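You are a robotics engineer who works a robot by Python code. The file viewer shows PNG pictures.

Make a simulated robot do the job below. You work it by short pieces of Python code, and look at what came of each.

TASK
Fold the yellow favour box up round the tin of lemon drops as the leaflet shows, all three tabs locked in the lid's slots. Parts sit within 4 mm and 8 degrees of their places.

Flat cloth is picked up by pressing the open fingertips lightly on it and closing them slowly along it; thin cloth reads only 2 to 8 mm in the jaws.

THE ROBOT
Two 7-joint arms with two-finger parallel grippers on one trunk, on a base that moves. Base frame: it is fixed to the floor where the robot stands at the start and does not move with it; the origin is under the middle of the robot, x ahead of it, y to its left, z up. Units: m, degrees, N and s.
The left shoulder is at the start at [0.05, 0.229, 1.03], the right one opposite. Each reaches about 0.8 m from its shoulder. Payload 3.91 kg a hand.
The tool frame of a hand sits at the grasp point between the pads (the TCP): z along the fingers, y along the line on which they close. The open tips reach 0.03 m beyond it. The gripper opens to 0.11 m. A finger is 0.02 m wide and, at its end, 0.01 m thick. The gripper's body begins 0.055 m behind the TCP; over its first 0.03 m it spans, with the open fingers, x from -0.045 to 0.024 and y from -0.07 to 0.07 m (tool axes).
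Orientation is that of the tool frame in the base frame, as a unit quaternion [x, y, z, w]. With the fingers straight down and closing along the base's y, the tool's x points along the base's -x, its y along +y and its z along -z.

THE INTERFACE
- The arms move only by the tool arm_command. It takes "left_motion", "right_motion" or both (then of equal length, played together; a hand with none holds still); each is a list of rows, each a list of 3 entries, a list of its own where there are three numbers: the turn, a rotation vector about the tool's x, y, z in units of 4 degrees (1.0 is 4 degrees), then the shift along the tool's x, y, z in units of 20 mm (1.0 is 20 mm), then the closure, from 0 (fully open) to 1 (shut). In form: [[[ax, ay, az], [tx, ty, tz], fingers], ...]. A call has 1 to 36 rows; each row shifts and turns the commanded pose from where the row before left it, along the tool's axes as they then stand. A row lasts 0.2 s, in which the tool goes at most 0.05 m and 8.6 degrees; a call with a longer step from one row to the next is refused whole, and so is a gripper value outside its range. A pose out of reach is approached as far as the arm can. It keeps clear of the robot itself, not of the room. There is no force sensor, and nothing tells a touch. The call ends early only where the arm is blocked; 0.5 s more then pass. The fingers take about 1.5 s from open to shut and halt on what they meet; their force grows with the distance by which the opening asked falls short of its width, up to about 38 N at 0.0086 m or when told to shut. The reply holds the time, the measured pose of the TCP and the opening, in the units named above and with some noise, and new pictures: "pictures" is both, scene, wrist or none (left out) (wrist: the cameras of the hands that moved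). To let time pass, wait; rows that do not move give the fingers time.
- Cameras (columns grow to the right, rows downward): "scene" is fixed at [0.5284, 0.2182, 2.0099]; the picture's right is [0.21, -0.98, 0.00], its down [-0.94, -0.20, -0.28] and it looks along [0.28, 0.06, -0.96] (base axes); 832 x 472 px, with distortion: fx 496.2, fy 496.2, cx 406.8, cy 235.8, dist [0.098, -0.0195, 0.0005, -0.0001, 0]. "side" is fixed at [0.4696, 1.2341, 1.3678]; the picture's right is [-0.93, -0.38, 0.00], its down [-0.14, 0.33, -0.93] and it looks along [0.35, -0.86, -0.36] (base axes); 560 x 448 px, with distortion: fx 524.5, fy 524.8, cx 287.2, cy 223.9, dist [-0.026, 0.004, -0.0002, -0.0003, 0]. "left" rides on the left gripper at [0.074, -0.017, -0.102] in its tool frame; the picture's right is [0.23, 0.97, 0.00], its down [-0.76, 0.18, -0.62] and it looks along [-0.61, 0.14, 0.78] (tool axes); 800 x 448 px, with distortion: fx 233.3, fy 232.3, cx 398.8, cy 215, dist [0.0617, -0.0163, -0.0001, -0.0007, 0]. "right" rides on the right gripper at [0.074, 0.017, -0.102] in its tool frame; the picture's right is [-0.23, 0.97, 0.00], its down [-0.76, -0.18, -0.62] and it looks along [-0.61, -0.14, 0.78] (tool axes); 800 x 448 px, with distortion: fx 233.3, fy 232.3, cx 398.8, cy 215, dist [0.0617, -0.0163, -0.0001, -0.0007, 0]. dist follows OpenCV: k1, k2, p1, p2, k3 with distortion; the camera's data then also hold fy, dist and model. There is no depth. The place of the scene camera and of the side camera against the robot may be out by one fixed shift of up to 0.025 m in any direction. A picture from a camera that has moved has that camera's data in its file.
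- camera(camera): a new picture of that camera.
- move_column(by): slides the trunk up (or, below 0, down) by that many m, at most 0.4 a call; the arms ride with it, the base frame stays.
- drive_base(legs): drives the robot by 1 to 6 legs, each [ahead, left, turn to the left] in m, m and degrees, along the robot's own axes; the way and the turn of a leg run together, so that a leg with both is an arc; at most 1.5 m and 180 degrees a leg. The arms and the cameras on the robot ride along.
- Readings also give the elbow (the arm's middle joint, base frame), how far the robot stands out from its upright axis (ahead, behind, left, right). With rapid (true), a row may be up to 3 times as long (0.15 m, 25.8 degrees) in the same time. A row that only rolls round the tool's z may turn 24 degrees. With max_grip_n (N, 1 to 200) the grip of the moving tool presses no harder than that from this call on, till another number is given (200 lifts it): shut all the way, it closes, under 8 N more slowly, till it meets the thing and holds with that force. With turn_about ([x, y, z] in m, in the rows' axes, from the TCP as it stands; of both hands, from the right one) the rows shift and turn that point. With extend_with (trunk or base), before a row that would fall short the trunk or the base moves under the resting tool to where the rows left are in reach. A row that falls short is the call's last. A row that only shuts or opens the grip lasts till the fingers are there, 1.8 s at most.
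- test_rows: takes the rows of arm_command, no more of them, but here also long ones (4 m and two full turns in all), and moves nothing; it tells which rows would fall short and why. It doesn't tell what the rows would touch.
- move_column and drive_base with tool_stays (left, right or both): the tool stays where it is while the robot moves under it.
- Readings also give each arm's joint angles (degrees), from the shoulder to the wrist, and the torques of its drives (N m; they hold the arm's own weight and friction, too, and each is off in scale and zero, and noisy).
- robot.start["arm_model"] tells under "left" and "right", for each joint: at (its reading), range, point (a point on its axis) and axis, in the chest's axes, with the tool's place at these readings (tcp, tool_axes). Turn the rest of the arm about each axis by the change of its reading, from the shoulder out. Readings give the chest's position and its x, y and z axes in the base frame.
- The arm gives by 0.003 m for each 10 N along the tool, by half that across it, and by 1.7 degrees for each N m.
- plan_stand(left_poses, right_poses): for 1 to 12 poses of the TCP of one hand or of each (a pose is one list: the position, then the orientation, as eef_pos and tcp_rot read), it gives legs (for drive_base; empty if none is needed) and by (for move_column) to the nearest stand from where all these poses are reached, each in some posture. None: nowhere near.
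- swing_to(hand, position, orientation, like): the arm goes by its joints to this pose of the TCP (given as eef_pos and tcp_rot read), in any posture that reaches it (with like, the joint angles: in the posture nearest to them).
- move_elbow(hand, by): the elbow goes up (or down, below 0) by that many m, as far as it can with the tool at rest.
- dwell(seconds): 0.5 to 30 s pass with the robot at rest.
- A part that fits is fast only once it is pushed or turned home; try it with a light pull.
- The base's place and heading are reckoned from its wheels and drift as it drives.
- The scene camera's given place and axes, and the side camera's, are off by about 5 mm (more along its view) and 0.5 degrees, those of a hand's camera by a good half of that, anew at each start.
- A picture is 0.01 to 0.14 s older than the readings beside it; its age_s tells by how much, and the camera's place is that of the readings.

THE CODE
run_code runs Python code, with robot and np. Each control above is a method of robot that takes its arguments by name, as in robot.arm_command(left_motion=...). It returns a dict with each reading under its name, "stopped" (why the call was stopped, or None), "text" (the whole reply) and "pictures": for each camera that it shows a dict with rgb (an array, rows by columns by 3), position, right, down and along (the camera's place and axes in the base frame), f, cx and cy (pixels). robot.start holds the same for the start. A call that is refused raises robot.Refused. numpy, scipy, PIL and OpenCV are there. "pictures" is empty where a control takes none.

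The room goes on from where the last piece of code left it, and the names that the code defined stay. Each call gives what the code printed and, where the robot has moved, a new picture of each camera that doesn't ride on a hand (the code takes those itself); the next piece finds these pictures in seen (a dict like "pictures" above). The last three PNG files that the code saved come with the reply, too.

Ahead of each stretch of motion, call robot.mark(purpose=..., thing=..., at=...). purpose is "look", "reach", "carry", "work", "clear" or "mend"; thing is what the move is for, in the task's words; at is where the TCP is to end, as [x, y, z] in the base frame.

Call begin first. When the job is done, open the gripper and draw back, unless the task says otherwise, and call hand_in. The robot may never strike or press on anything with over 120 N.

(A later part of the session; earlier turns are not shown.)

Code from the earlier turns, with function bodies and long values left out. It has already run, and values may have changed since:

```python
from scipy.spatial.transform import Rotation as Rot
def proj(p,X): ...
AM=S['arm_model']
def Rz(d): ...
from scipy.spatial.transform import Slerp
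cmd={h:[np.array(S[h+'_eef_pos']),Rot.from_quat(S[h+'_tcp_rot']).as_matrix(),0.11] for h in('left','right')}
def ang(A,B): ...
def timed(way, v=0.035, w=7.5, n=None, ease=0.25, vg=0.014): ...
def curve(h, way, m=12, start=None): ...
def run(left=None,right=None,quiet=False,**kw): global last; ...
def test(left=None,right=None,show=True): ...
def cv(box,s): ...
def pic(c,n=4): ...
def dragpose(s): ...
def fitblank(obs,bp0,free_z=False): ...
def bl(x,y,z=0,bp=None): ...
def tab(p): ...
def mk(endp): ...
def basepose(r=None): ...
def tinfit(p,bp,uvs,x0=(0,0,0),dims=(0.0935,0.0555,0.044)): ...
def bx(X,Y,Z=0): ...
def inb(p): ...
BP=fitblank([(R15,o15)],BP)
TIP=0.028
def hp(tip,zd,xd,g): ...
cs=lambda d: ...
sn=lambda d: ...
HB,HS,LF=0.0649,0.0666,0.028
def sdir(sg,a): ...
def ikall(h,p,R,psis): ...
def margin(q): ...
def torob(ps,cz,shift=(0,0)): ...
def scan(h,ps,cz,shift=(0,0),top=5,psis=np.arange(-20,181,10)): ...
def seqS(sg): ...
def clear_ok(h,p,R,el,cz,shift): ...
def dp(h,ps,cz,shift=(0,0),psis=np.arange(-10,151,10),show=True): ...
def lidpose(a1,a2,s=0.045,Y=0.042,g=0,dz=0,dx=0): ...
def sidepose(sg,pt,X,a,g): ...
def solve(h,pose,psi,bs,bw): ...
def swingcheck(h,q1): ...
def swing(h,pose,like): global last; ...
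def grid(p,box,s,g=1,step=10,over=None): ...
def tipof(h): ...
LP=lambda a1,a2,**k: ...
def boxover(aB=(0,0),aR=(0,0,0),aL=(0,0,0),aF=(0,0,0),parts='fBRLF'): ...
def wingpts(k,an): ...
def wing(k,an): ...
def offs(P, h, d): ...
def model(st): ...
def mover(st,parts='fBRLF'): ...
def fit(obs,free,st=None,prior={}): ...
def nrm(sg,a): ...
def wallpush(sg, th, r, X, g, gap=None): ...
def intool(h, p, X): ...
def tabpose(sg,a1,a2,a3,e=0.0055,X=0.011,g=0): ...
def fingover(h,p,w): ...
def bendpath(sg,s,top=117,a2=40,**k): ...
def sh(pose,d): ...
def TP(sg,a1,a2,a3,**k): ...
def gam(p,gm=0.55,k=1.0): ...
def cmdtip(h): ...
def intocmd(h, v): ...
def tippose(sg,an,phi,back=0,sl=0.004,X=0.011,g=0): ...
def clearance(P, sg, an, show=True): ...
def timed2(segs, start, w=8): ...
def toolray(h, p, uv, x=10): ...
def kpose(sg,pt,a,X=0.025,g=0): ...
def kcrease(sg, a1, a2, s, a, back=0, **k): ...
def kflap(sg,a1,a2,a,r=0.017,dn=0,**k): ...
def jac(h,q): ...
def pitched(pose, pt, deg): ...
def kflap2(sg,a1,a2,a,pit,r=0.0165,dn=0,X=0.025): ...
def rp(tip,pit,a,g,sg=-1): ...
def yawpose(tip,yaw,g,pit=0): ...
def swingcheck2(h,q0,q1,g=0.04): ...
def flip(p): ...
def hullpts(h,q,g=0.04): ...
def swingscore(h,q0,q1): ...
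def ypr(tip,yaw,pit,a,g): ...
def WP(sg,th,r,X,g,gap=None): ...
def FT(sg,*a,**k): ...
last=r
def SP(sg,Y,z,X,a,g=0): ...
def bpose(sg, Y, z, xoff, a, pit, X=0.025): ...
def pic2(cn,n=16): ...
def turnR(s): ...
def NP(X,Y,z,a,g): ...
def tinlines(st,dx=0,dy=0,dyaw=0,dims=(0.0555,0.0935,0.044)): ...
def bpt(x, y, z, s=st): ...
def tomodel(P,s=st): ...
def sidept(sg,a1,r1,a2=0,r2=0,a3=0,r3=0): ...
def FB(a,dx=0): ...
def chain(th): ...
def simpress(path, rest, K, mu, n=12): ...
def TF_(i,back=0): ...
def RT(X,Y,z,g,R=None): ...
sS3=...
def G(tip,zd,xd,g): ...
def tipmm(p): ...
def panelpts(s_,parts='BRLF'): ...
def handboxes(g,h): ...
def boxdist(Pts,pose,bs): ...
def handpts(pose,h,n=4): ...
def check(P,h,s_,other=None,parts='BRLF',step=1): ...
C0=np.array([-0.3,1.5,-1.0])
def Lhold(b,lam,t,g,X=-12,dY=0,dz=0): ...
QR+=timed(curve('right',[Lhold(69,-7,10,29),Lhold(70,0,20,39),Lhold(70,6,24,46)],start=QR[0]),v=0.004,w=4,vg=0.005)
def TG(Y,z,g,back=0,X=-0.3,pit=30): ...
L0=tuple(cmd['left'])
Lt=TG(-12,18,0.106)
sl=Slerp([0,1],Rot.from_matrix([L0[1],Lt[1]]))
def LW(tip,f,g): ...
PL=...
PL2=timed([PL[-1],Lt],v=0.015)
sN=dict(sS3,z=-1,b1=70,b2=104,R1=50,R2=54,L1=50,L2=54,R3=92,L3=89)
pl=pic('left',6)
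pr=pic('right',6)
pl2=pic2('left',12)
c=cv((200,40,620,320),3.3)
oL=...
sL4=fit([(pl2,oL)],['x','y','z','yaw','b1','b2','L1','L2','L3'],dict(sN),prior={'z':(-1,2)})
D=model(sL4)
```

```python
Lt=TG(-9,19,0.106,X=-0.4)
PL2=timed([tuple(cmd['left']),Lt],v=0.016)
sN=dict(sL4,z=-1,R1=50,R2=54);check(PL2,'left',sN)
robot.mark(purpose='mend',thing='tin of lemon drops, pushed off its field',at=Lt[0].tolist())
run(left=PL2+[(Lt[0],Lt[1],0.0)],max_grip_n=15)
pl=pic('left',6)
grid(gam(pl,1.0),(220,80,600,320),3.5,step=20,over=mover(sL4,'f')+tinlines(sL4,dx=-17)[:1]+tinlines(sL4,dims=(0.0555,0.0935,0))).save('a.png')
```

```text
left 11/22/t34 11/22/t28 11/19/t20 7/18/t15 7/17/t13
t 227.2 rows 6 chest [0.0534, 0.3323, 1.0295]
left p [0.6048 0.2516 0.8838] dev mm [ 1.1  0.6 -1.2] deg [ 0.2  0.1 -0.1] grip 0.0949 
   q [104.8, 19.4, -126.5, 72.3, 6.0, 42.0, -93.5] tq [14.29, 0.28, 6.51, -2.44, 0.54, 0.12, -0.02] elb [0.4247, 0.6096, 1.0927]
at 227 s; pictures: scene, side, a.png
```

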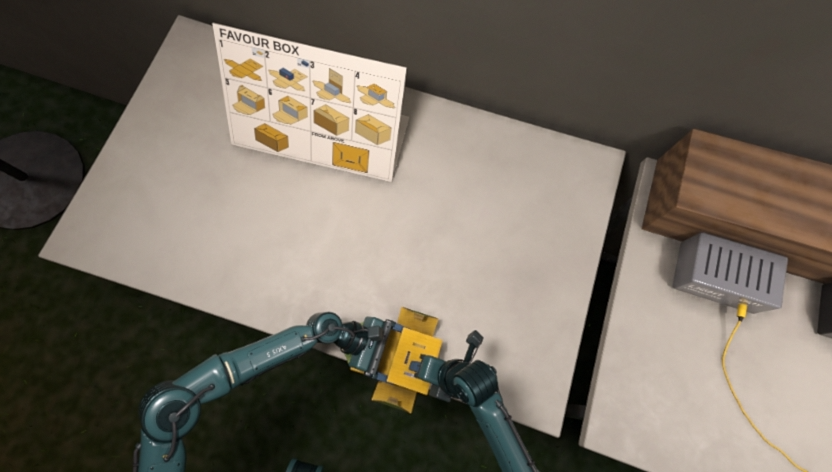

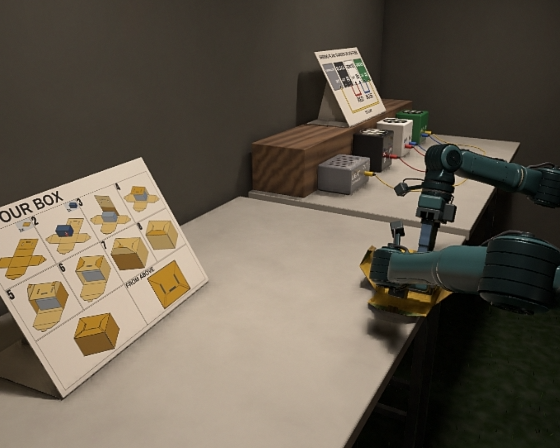

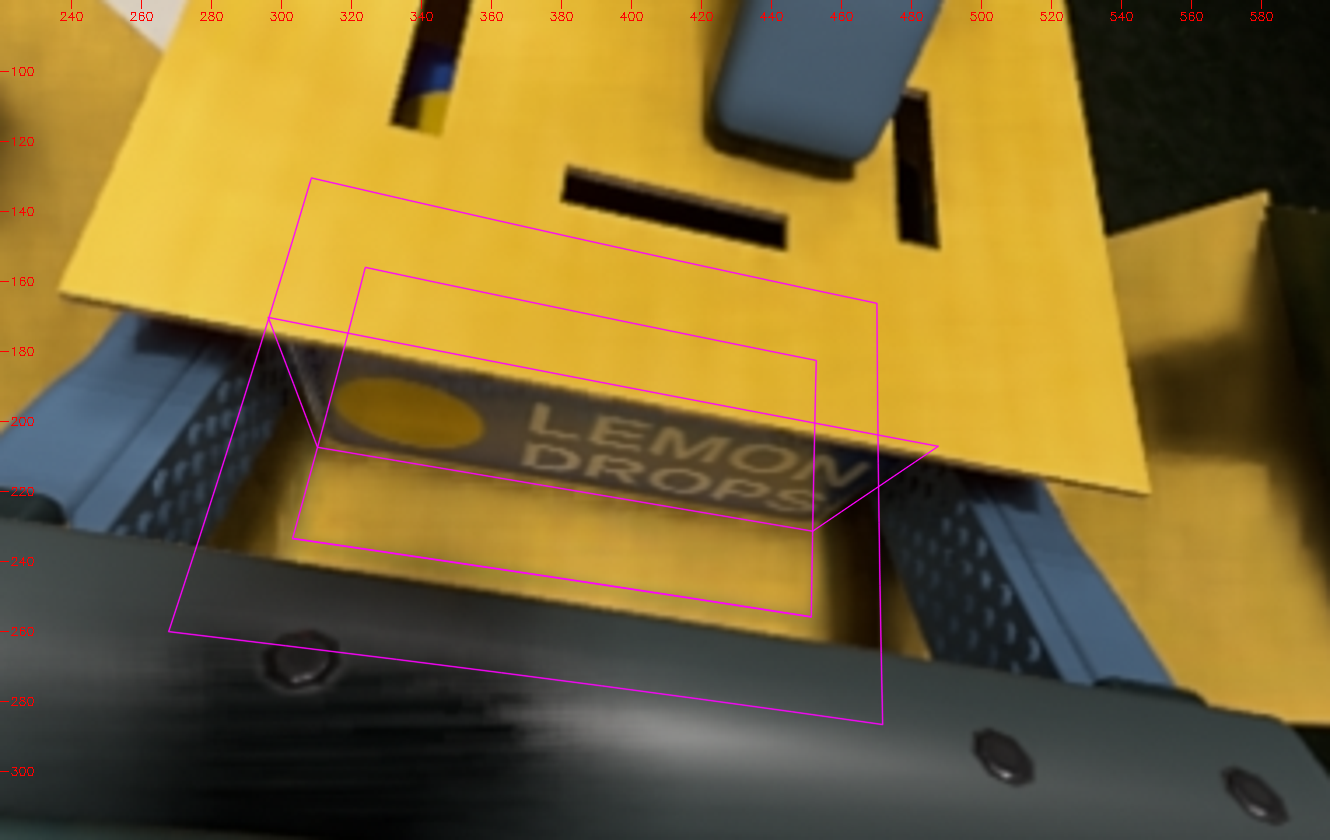

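```python
PM=timed(curve('left',[TG(-8.5,22,0,X=-0.4),TG(0,22.8,0,X=-0.4),TG(7.6,22,0,X=-0.4),TG(8,18.7,0,X=-0.4)]),v=0.005)
print([tipmm(p).round(1).tolist() for p in PM])
robot.mark(purpose='mend',thing='tin of lemon drops back onto its field',at=PM[-1][0].tolist())
run(left=PM)
pl2=pic2('left',10);pr=pic('right',6)
grid(gam(pl2,0.9,1.1),(240,70,580,290),4,step=20).save('a.png')
grid(gam(pr,1.0),(100,0,560,300),2.6,step=20,over=mover(sL4,'B')).save('b.png')
```

```text
[[-0.4, -9.0, 20.0], [-0.4, -7.6, 22.3], [-0.4, -2.8, 22.7], [-0.4, 2.2, 22.7], [-0.4, 7.0, 22.3], [-0.4, 8.0, 19.7], [-0.4, 8.0, 18.7]]
t 228.8 rows 7 chest [0.0534, 0.3324, 1.0296]
left p [0.6056 0.2675 0.8831] dev mm [ 0.1 -0.4 -1.6] deg [ 0.2  0.1 -0.1] grip 0.0949 
   q [104.9, 21.7, -126.5, 73.0, 5.1, 43.2, -93.9] tq [13.58, 0.43, 6.24, -2.74, 0.62, 0.01, -0.07] elb [0.4206, 0.6236, 1.0938]
at 229 s; pictures: scene, side, a.png, b.png
```

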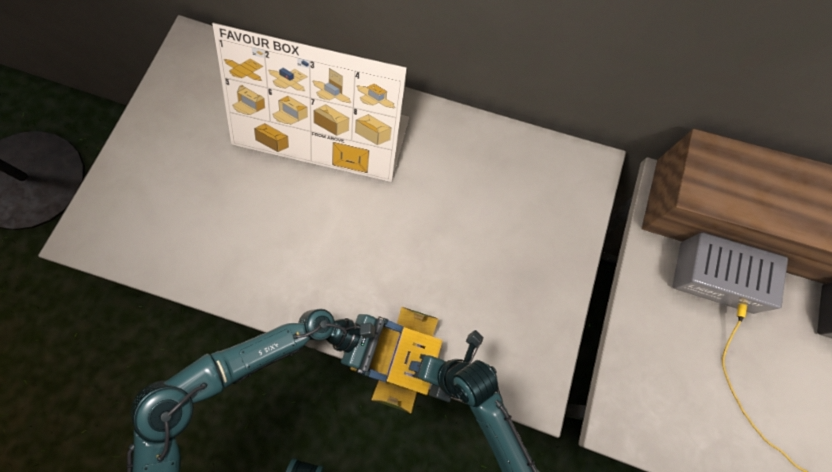

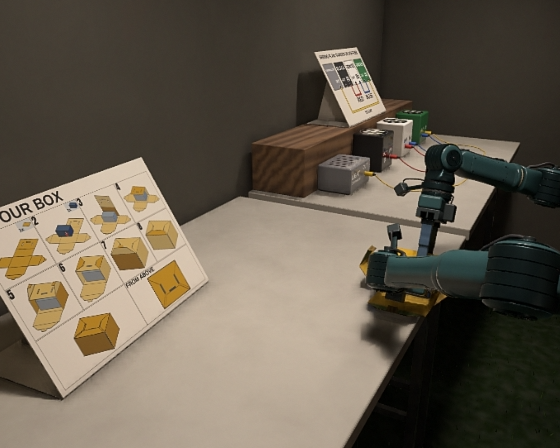

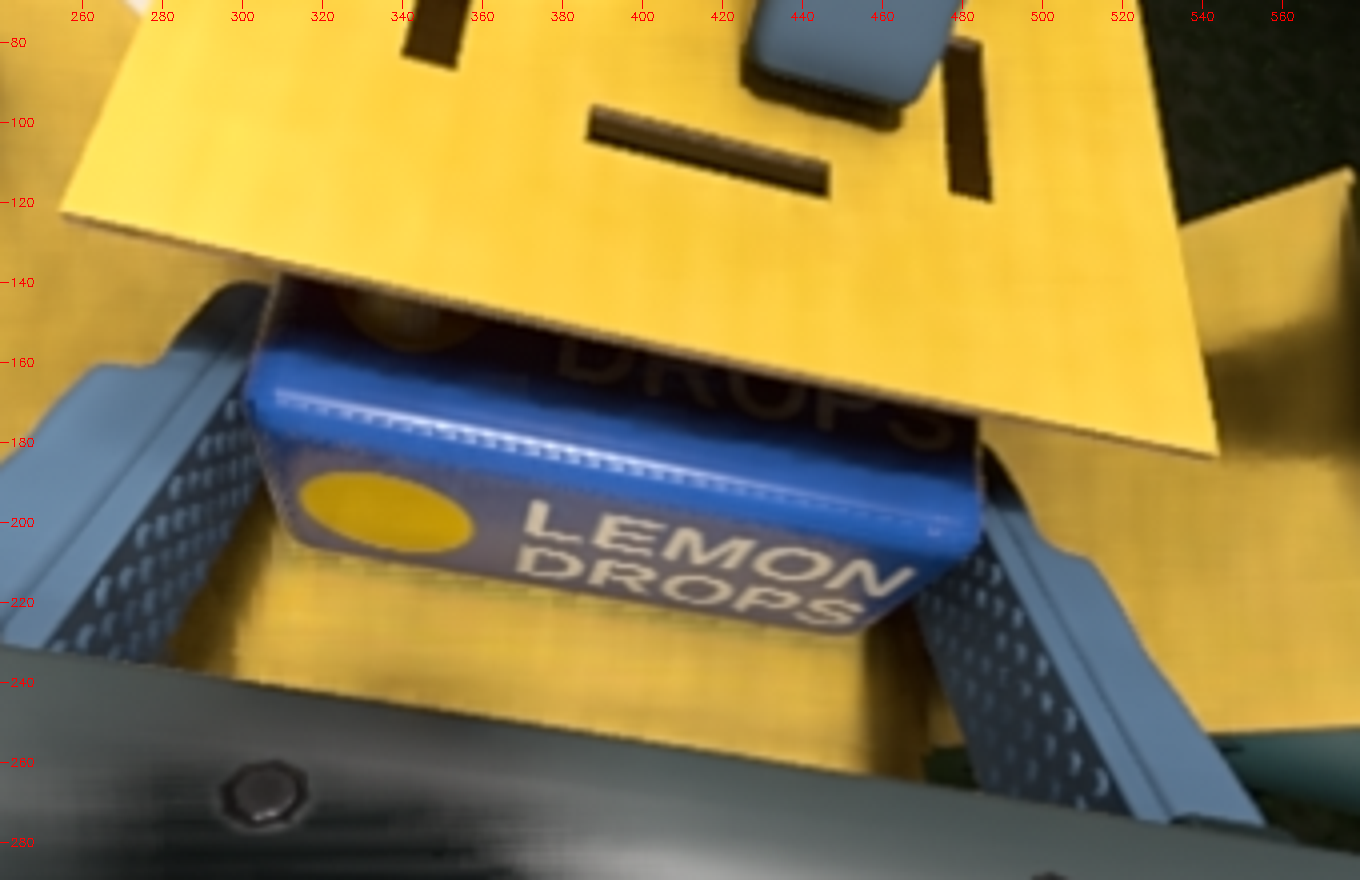

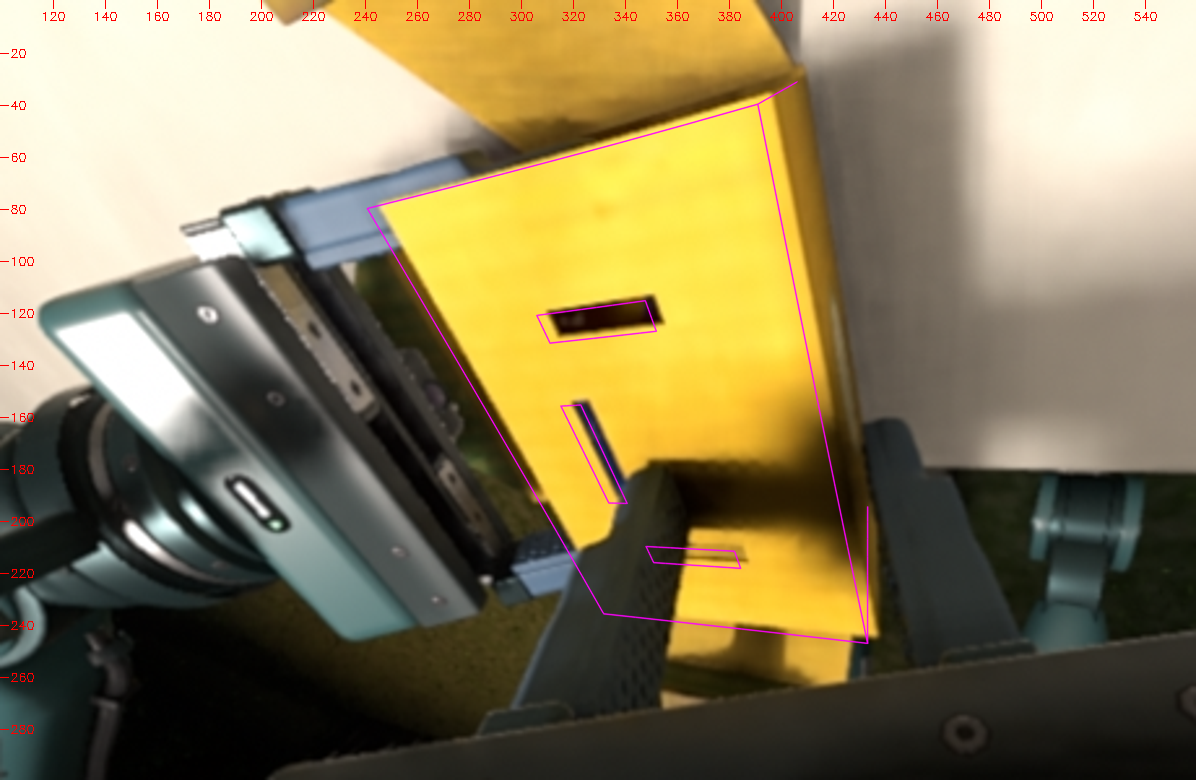

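```python
c=cv((240,70,580,290),4)
oL={'Ber':c(60,212),'Bel':c(1219,456),'So1r':c(402,58),'Si1r':c(458,70),'Sf0r':c(592,104),'Sf1r':c(586,140),'Sf0l':c(829,163),'Sf1l':c(830,199),'So0l':c(982,41),'Si1l':c(950,194),'So1l':c(993,202),'Lw-':c(1352,170),'Lh+':c(928,748)}
sL5=fit([(pl2,oL)],['x','y','z','yaw','b1','b2','L1'],dict(sL4),prior={'z':(0,1.5),'L1':(50.5,1)})
D=model(sL5)
for kk in ['cfl','cfr','cbl','Btl','Bel','Ber']: print(kk,intocmd('left',intool('left',pl2,D[kk])).round(1))
pr2=pic2('right',10)
grid(gam(pr2,1.2),(225,15,465,265),5,step=20).save('b.png')
grid(gam(pl2,1.2,1.1),(290,170,490,250),7,step=10,over=tinlines(sL5,dims=(0.0555,0.095,0.044))[:1]+mover(sL5,'f')).save('a.png')
```

```text
rms 0.43 x=-2.1±0.1 y=2.3±0.5 z=1.1±0.3 yaw=90.6±0.2 b1=72.3±0.5 b2=104.9±0.5 L1=50.8±0.6
cfl [-62.3  48.7  -0.2]
cfr [59.1 49.9  0.1]
cbl [-61.5 -42.1  -0.2]
Btl [-59.4 -61.9  61.6]
Bel [-60.3  27.1  66. ]
Ber [57.1 28.2 66.2]
at 229 s; pictures: b.png, a.png
```

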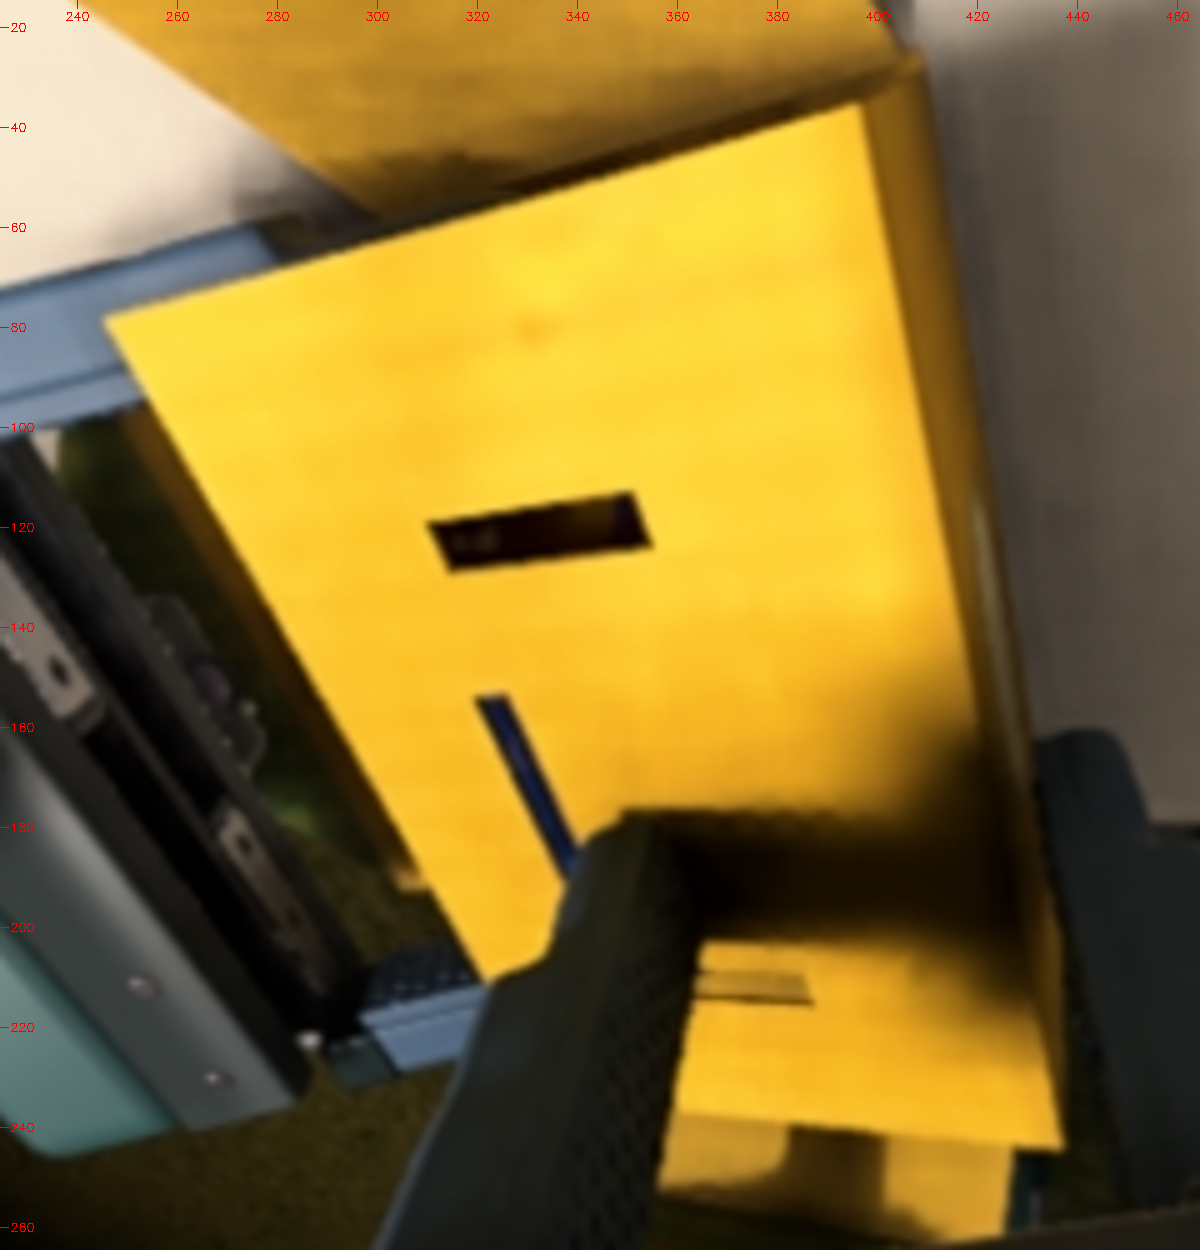

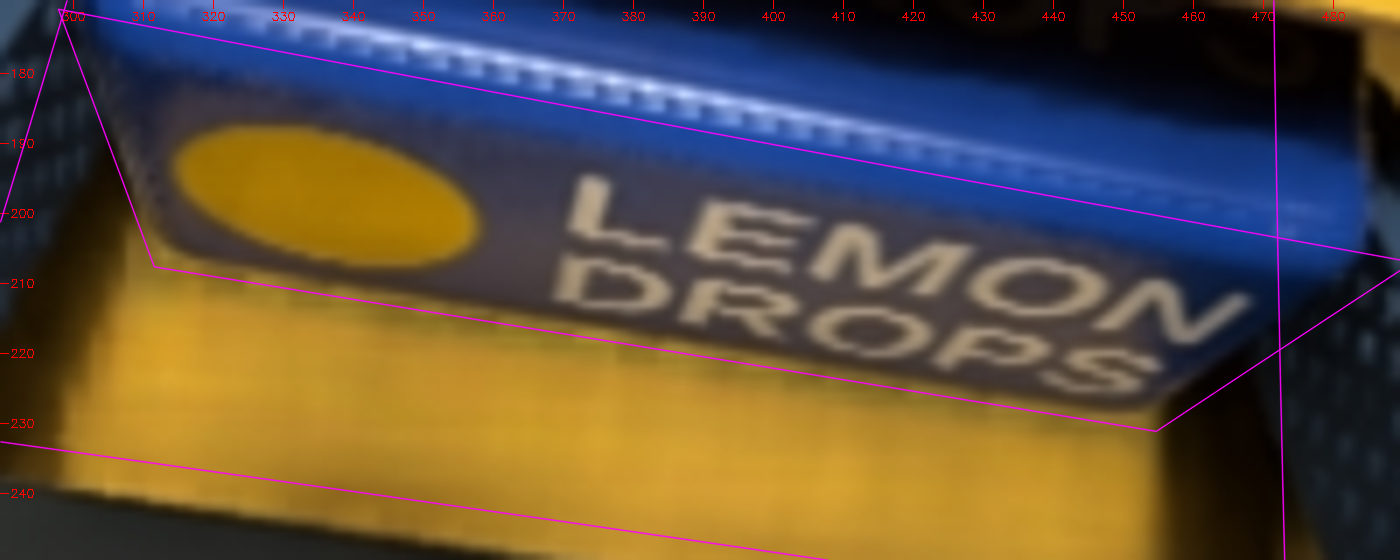

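```python
c=cv((225,15,465,265),5)
oR={'Btr':c(862,103),'Ber':c(103,318),'Btl':c(1064,1150),'So0r':c(633,491),'Si0r':c(654,547),'So1r':c(426,523),'Si1r':c(449,573),'Sf1r':c(474,698),'Sf0r':c(507,694),'Bhr':c(920,55),'Si0l':c(805,975),'So0l':c(815,1005),'Fw+':c(398,890)}
sR5=fit([(pr2,oR)],['x','y','z','yaw','b1','b2'],dict(sL5,F1=8),prior={'z':(-0.5,1.5)})
D=model(sR5)
for kk in ['cfl','cbl','cbr','Btl','Btr','Bel','Ber']: print(kk,intocmd('right',intool('right',pr2,D[kk])).round(1),intool('right',pr2,D[kk]).round(1))
ps=pic2('scene',16);grid(gam(ps,0.8),(365,295,465,425),9,step=10,over=mover(sR5,'RLB')).save('a.png')
```

```text
rms 0.7 x=-0.2±0.1 y=1.5±0.4 z=-0.5±0.4 yaw=90.6±0.1 b1=72.4±0.4 b2=104.7±0.4
cfl [-61.6  46.9   1.3] [-49.6 -57.6 113.7]
cbl [-60.4 -43.9   1. ] [-48.4  25.4  77.1]
cbr [ 61.  -42.3   0.9] [73.  24.  77.8]
Btl [-58.1 -63.8  62.8] [-46.1  18.5  12.6]
Btr [ 59.3 -62.2  62.7] [71.3 17.1 13.3]
Bel [-59.3  25.2  67.6] [-47.3 -64.8  44.3]
Ber [58.1 26.7 67.5] [ 70.1 -66.2  45. ]
at 229 s; pictures: a.png
```

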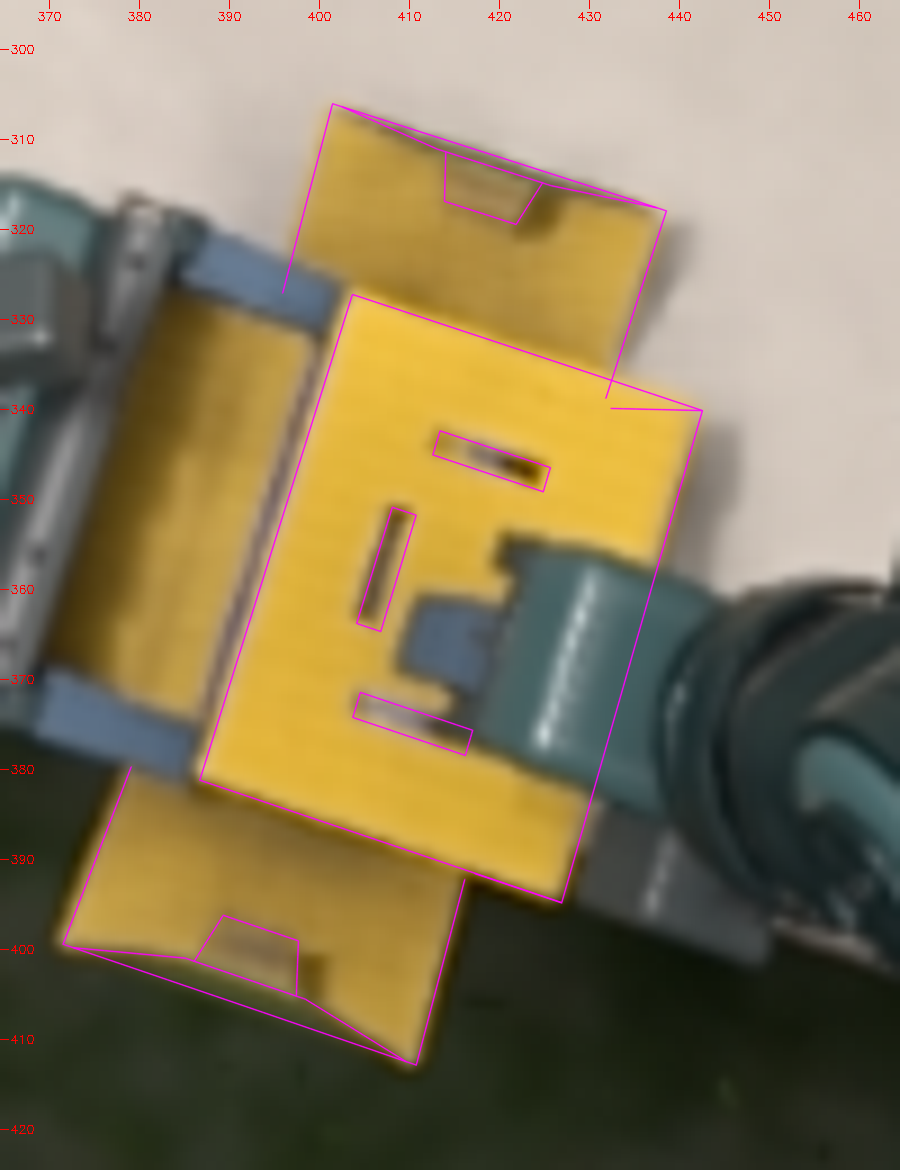

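```python
QR=timed(curve('right',[Lhold(80,3.2,24,46,dY=0.6,dz=1.0),Lhold(90,0,24,46,dY=1.2,dz=2.0)]),v=0.006)
print([tipmm(p).round(1).tolist() for p in QR])
def HG(g,back=0,X=-40,Y=2.6,z=57.5,pit=40,yaw=0.5):
    zd=Rz(yaw)@np.array([cs(pit),0,-sn(pit)]);return G(np.array([X,Y,z])-back*zd,zd,Rz(yaw)@[sn(pit),0,cs(pit)],g)
def YP(tip,yaw,pit,g): return G(tip,Rz(yaw)@np.array([cs(pit),0,-sn(pit)]),Rz(yaw)@[sn(pit),0,cs(pit)],g)
Lo=(cmd['left'][0],cmd['left'][1],0.105)
PL=timed(curve('left',[TG(8,19.5,0.105,back=40,X=-0.4),YP((-4,76,66),-86,31,0.105),YP((-30,80,104),-62,34,0.104),YP((-68,42,116),-24,38,0.102),HG(0.100,back=62),HG(0.100,back=32)],start=Lo),v=0.026,w=7.8)
PL2=timed([PL[-1],HG(0.100)],v=0.014)
sN=dict(sR5,y=2.5,b1=90,b2=90,R1=50,R2=54,L1=50.8,L2=53,R3=92,L3=88,F1=8,F2=6,F3=91)
print(len(PL));check(PL+PL2,'left',sN,other=[QR[-1]])
r=test(left=[Lo]*len(QR)+PL+PL2,right=QR)
```

```text
[[-12.0, -39.6, 56.4], [-12.0, -36.5, 57.1], [-12.0, -31.5, 57.7], [-12.0, -26.5, 57.6], [-12.0, -23.3, 57.3], [-12.0, -22.3, 57.1]]
18
left 8/10/t15/o47 10/13/t23/o46 9/19/t36/o50 15/43/t51/o63 26/63/t69/o68 30/80/t83/o71 37/95/t94/o71 41/105/t100/o64 35/105/t104/o57 29/102/t107/o50 30/99/t109/o45 30/95/t110/o40 30/93/t110/o37 30/92/t109/o36 35/91/t106/o35 31/80/t95/o36 19/64/t81/o36 14/59/t77/o34 11/56/t74/o34 5/48/t68/o28 4/37/t59/o19 4/29/t54/o13 4/27/t52/o11
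every row is in reach
at 229 s; pictures: scene, side
```

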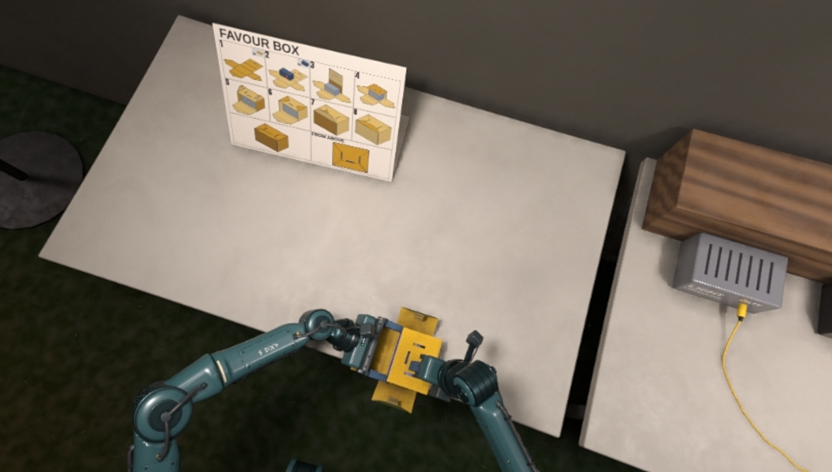

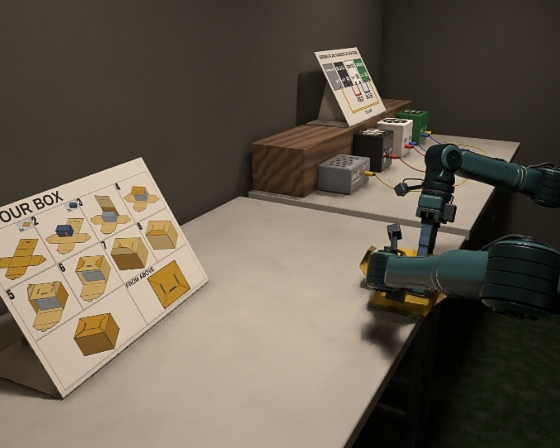

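```python
robot.mark(purpose='mend',thing='back wall and lid of the favour box',at=QR[-1][0].tolist())
ok=run(right=QR)
robot.mark(purpose='mend',thing='lid of the favour box, to hold it across',at=HG(0.1)[0].tolist())
ok=ok and run(left=[Lo])
if ok and last['left_grip_width']>0.102:
    run(left=PL[:3])
    plt_=pic('left',4)
    run(left=PL[3:])
pl2=pic2('left',8);pr2=pic2('right',8)
grid(gam(plt_,0.9),(240,20,580,260),3.5,step=20,over=tinlines(dict(sL5,x=-0.7,y=2.8,z=0.5),dims=(0.0555,0.095,0.044))[:1]).save('c.png')
grid(gam(pl2,1.0),(220,0,600,280),3.5,step=20).save('a.png')
grid(gam(pr2,1.2),(200,0,500,280),4,step=20).save('b.png')
```

```text
t 230.3 rows 6 chest [0.0533, 0.3323, 1.0296]
right p [0.5864 0.2039 0.9369] dev mm [-0.8  0.4  2.2] deg [-0.3 -0.  -0.1] grip 0.0456 
   q [87.1, 25.9, -69.8, 75.3, 98.1, -89.6, -129.9] tq [15.81, -0.43, 5.77, 2.03, 0.39, 0.31, -0.02] elb [0.352, -0.0495, 1.021]
t 230.9 rows 1 chest [0.0534, 0.3323, 1.0295]
left p [0.6052 0.268  0.8808] dev mm [-0.3  0.1 -3.9] deg [ 0.2  0.2 -0.2] grip 0.1048 
   q [104.8, 21.7, -126.5, 73.1, 5.1, 43.2, -94.0] tq [14.49, 0.6, 6.45, -2.13, 0.6, 0.04, 0.03] elb [0.422, 0.6255, 1.0915]
t 232.1 rows 3 chest [0.0535, 0.3322, 1.0295]
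left p [0.6078 0.3076 0.9075] dev mm [-1.2  0.5 -1.2] deg [-0.   0.   0.1] grip 0.1048 
   q [108.6, 27.6, -127.3, 76.4, 3.3, 46.1, -92.6] tq [13.63, -0.45, 6.32, -2.65, 0.67, 0.16, 0.01] elb [0.4116, 0.6575, 1.1073]
t 238.8 rows 15 chest [0.0536, 0.332, 1.0296]
left p [0.5168 0.2473 0.9442] dev mm [-0.5  0.5 -3.9] deg [ 0.2 -0.1  0.2] grip 0.1006 
   q [117.4, 6.6, -107.6, 109.5, -118.1, 80.4, 109.3] tq [10.62, 3.16, 5.91, -2.01, -0.79, 0.22, -0.07] elb [0.4091, 0.5415, 1.1704]
at 239 s; pictures: scene, side, c.png, a.png, b.png
```

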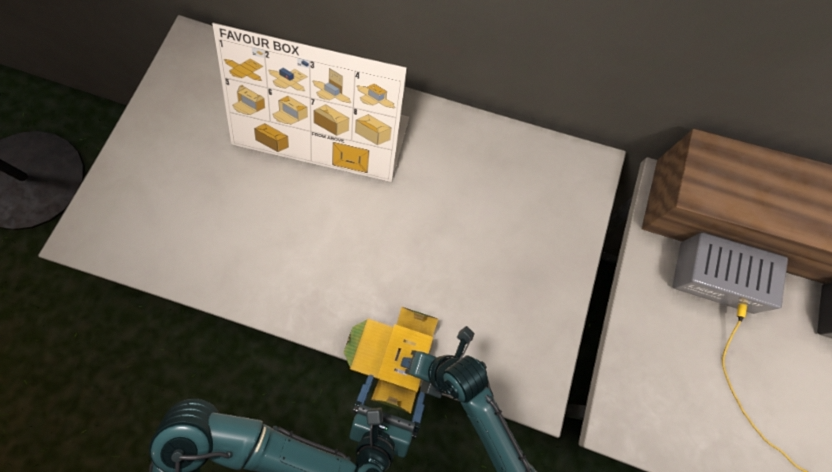

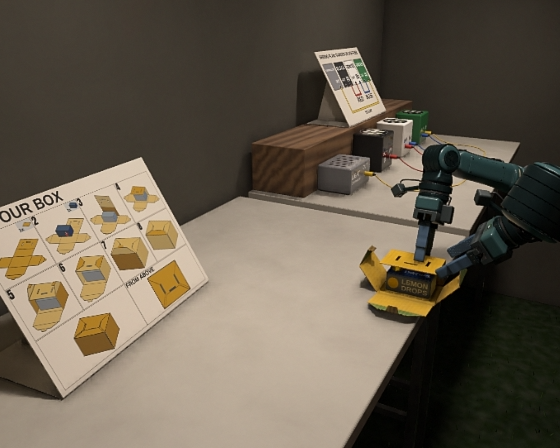

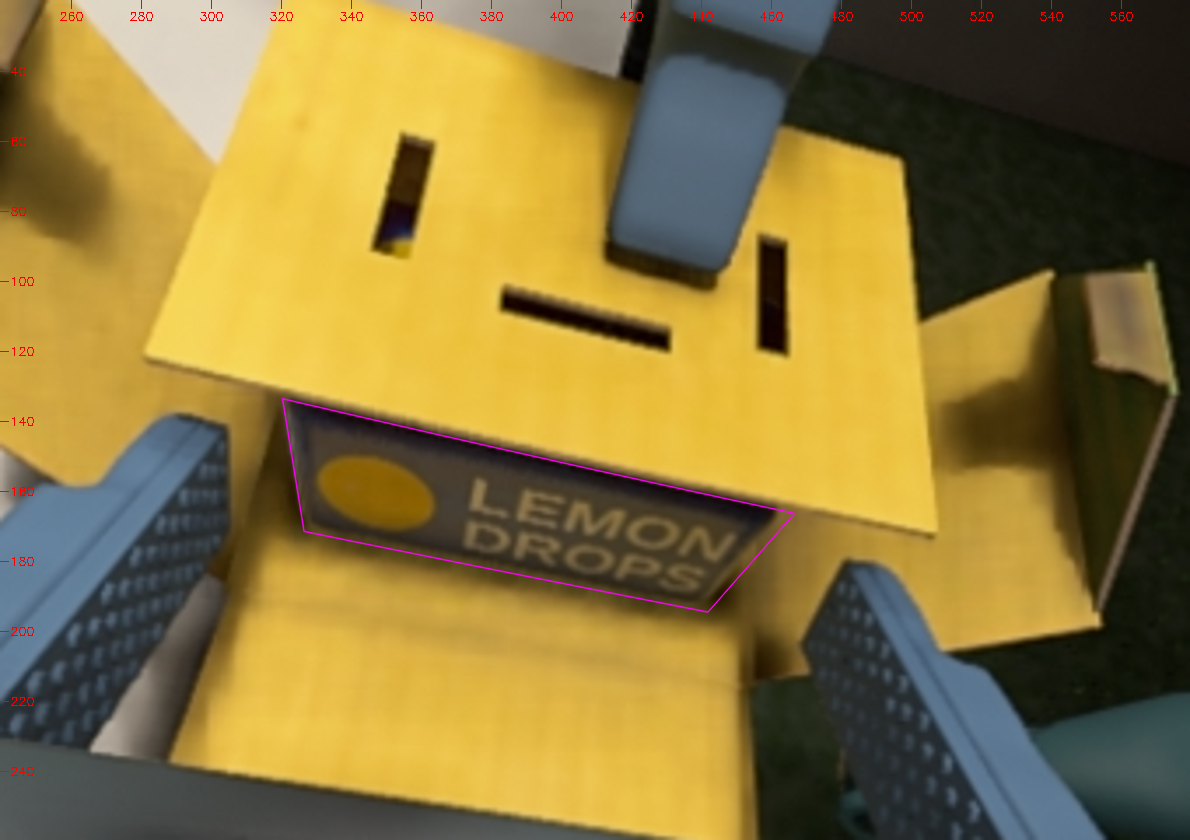

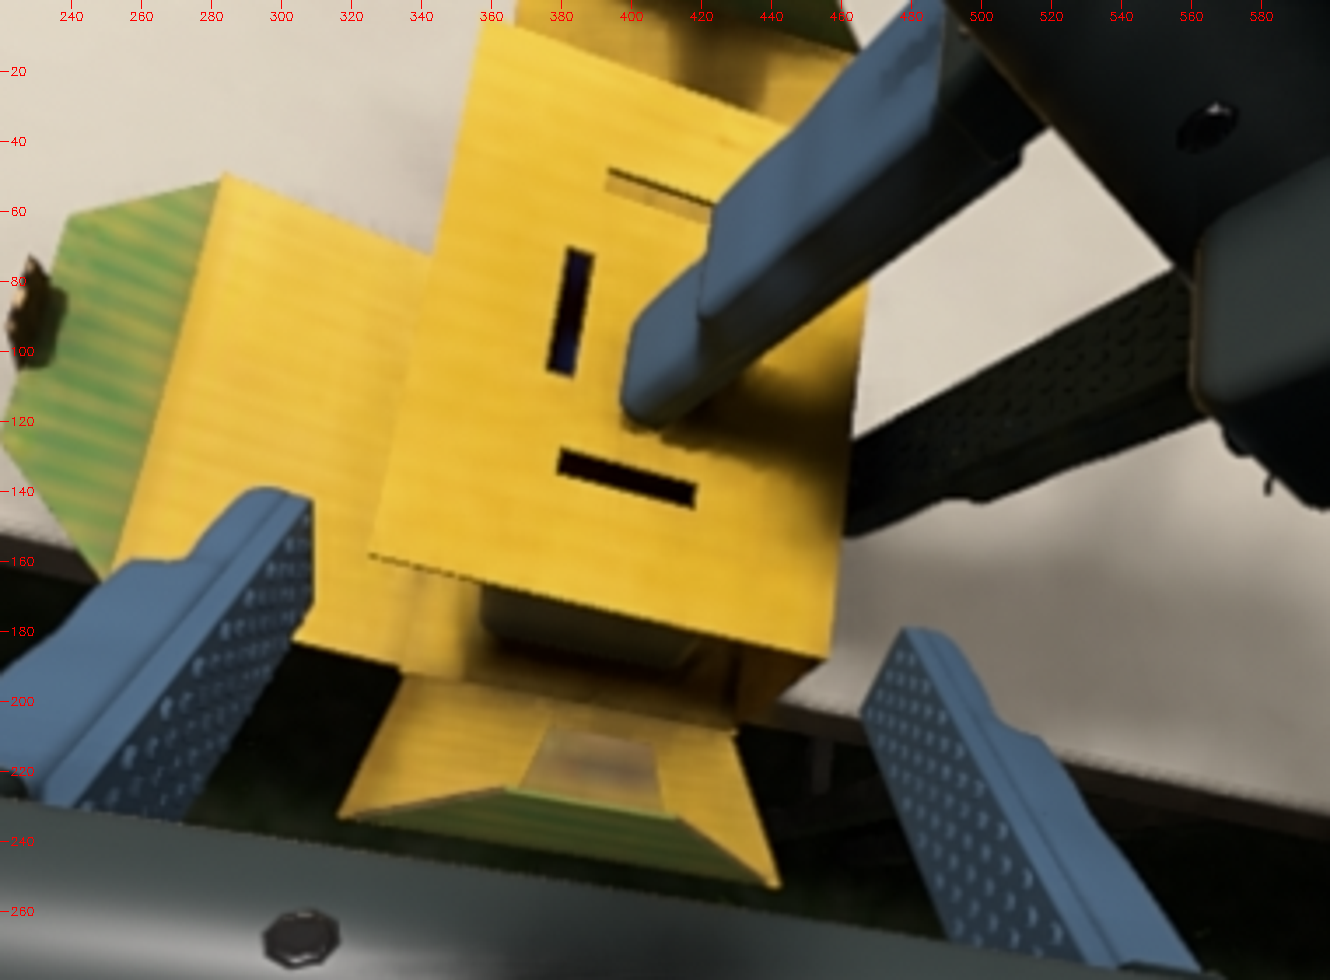

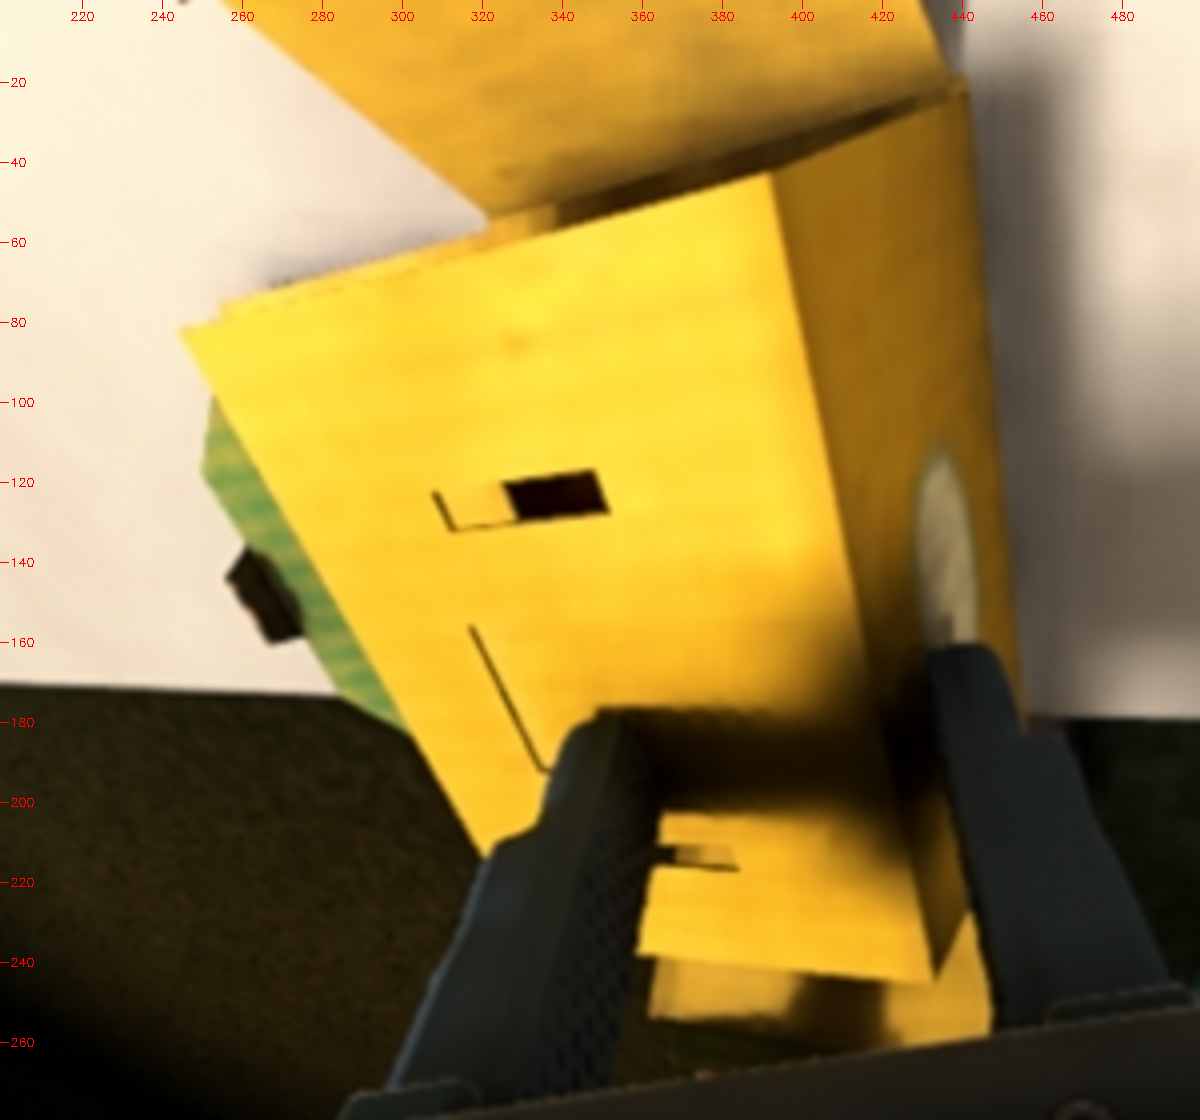

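```python
c=cv((220,0,600,280),3.5)
oL={'Bel':c(369,553),'Btl':c(830,658),'Ber':c(484,20),'So1r':c(611,168),'Sf1r':c(568,246),'Sf0r':c(594,255),'Sf1l':c(546,370),'Sf0l':c(574,378),'Si1l':c(562,448),'So1l':c(556,472),'Si0l':c(697,484),'So0l':c(694,508),'Fw-':c(224,172),'Ff-':c(67,217),'Fh+':c(399,669),'Lh+':c(402,675),'Lh-':c(736,731),'Lw+':c(337,818),'Lw-':c(781,887),'Lf+':c(508,788),'Lf-':c(680,818),'Lt+':c(552,720),'Lt-':c(652,738),'Rw-':c(860,52)}
sL6=fit([(pl2,oL)],['x','y','z','yaw','b1','b2','L1','L2','L3','F1','F2','R1'],dict(sN),prior={'z':(-1,3)})
D=model(sL6)
for kk in ['cfl','cfr','cbl','cbr','Btl','Bel','Ber']: print(kk,intocmd('left',intool('left',pl2,D[kk])).round(1))
c=cv((200,0,500,280),4)
oR={'Btr':c(771,172),'Ber':c(178,327),'Btl':c(936,984),'So0r':c(595,469),'Si0r':c(610,512),'So1r':c(432,492),'Si1r':c(452,533),'Sf1r':c(469,626),'Sf1l':c(543,771),'So0l':c(740,871),'Bhr':c(968,88),'Rh+':c(490,218),'Rh-':c(950,77),'Fw-':c(221,305),'Ff-':c(202,470),'Bhl':c(1028,737)}
sR6=fit([(pr2,oR)],['x','y','z','yaw','b1','b2','F1'],dict(sL6),prior={'z':(-0.5,3)})
D=model(sR6)
for kk in ['cfl','cfr','cbl','cbr','Btl','Btr','Bel','Ber']: print(kk,intocmd('right',intool('right',pr2,D[kk])).round(1))
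print(AM['left']['range'],AM['right']['range'])
```

```text
rms 0.73 x=-2.1±0.3 y=0.4±0.2 z=3.4±0.6 yaw=90.4±0.1 b1=91.5±0.2 b2=87.4±0.5 L1=49.3±0.4 L2=56.1±1.3 L3=71.2±8.5 F1=7.0±0.8 F2=5.3±2.8 R1=41.3±2.1
cfl [-62.9  46.3   3.8]
cfr [58.5 46.9  3.8]
cbl [-62.4 -44.5   3.7]
cbr [ 59.  -43.9   3.7]
Btl [-60.4 -42.9  68.6]
Bel [-60.8  46.2  70.4]
Ber [56.6 46.8 70.4]
rms 1.56 x=-2.2±0.1 y=2.3±0.3 z=-3.3±0.4 yaw=90.7±0.1 b1=91.3±0.3 b2=84.4±0.4 F1=9.8±0.5
cfl [-63.2  47.9  -3.1]
cfr [58.1 49.4 -3.3]
cbl [-62.1 -42.9  -3.6]
cbr [ 59.3 -41.4  -3.8]
Btl [-60.  -41.7  61.3]
Btr [ 57.4 -40.2  61.1]
Bel [-61.1  47.2  68.4]
Ber [56.3 48.6 68.2]
[[-66.0, 170.0], [-23.0, 147.0], [-147.0, 147.0], [2.0, 144.0], [-164.0, 164.0], [-115.0, 115.0], [-172.0, 172.0]] [[-66.0, 170.0], [-23.0, 147.0], [-147.0, 147.0], [2.0, 144.0], [-164.0, 164.0], [-115.0, 115.0], [-172.0, 172.0]]
at 239 s; pictures: none, as the robot has not moved
```

```python
oL.pop('Rw-')
for nm,p_,o_,fr in[('left',pl2,oL,['L1','L2','L3','F1','F2']),('right',pr2,oR,['F1'])]:
    s_=fit([(p_,o_)],['x','y','z','yaw','pitch','roll','b1','b2']+fr,dict(sN),prior={'z':(-1,3)})
    D=model(s_);print({kk:(proj(p_,[D[kk]])[0]-o_[kk]).round(1).tolist() for kk in o_})
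    for kk in ['cfl','cfr','cbl','cbr','Btl','Btr','Bel','Ber']: print(kk,intocmd(nm,intool(nm,p_,D[kk])).round(1),end=' ')
    print()
pd=pic2('side',16);ps=pic2('scene',16)
grid(gam(pd,0.7),(350,230,480,325),10,step=10,over=mover(dict(sN,x=-1.5,y=2),'fBRLF')).save('a.png')
grid(gam(ps,0.8),(335,295,465,425),8,step=10,over=mover(dict(sN,x=-1.5,y=2),'BRLF')).save('b.png')
```

```text
rms 0.65 x=-2.7±0.4 y=0.0±0.3 z=2.5±0.7 yaw=90.4±0.1 pitch=0.2±0.3 roll=0.6±0.3 b1=91.5±0.2 b2=86.5±0.5 L1=49.4±0.4 L2=55.3±1.3 L3=70.8±9.2 F1=9.4±1.2 F2=2.2±2.9
{'Bel': [-0.5, -0.0], 'Btl': [0.3, -0.4], 'Ber': [-0.4, -0.2], 'So1r': [-0.5, 0.2], 'Sf1r': [-0.3, 0.2], 'Sf0r': [0.7, 0.2], 'Sf1l': [-0.4, 0.2], 'Sf0l': [0.3, 0.3], 'Si1l': [-0.3, -0.6], 'So1l': [0.1, 0.4], 'Si0l': [0.8, -0.7], 'So0l': [0.5, 0.2], 'Fw-': [-0.1, 0.0], 'Ff-': [-0.3, 0.1], 'Fh+': [0.6, -0.8], 'Lh+': [1.5, -0.0], 'Lh-': [-1.8, 1.3], 'Lw+': [0.2, -0.3], 'Lw-': [-0.2, 0.2], 'Lf+': [-0.6, -0.9], 'Lf-': [-0.6, -1.0], 'Lt+': [-0.4, 0.7], 'Lt-': [1.4, 1.2]}
cfl [-63.4  46.    3.4] cfr [58.  46.5  2.2] cbl [-63.1 -44.8   3.7] cbr [ 58.3 -44.3   2.5] Btl [-60.4 -42.8  68.5] Btr [ 57.  -42.3  67.3] Bel [-60.8  46.2  71.3] Ber [56.6 46.7 70.1] 
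rms 1.45 x=-1.7±0.2 y=2.2±0.3 z=-2.9±0.5 yaw=90.6±0.1 pitch=-0.9±0.6 roll=-0.6±0.2 b1=92.5±0.8 b2=84.3±0.5 F1=7.5±1.3
{'Btr': [-1.0, 0.7], 'Ber': [-0.9, 1.6], 'Btl': [-0.1, -2.6], 'So0r': [0.8, -0.7], 'Si0r': [1.2, -0.1], 'So1r': [0.3, -0.4], 'Si1r': [0.3, -0.3], 'Sf1r': [0.1, 0.0], 'Sf1l': [-0.2, 0.0], 'So0l': [0.8, -1.4], 'Bhr': [-0.8, -0.1], 'Rh+': [-0.3, -1.1], 'Rh-': [0.1, -1.0], 'Fw-': [-0.5, -0.6], 'Ff-': [0.3, 0.1], 'Bhl': [0.3, 6.9]}
cfl [-62.7  47.9  -2.7] cfr [58.7 49.2 -1.5] cbl [-61.7 -42.9  -4.6] cbr [ 59.7 -41.6  -3.4] Btl [-60.4 -41.4  60.3] Btr [ 57.  -40.1  61.4] Bel [-61.4  47.4  67.2] Ber [56.  48.7 68.3]
at 239 s; pictures: a.png, b.png
```

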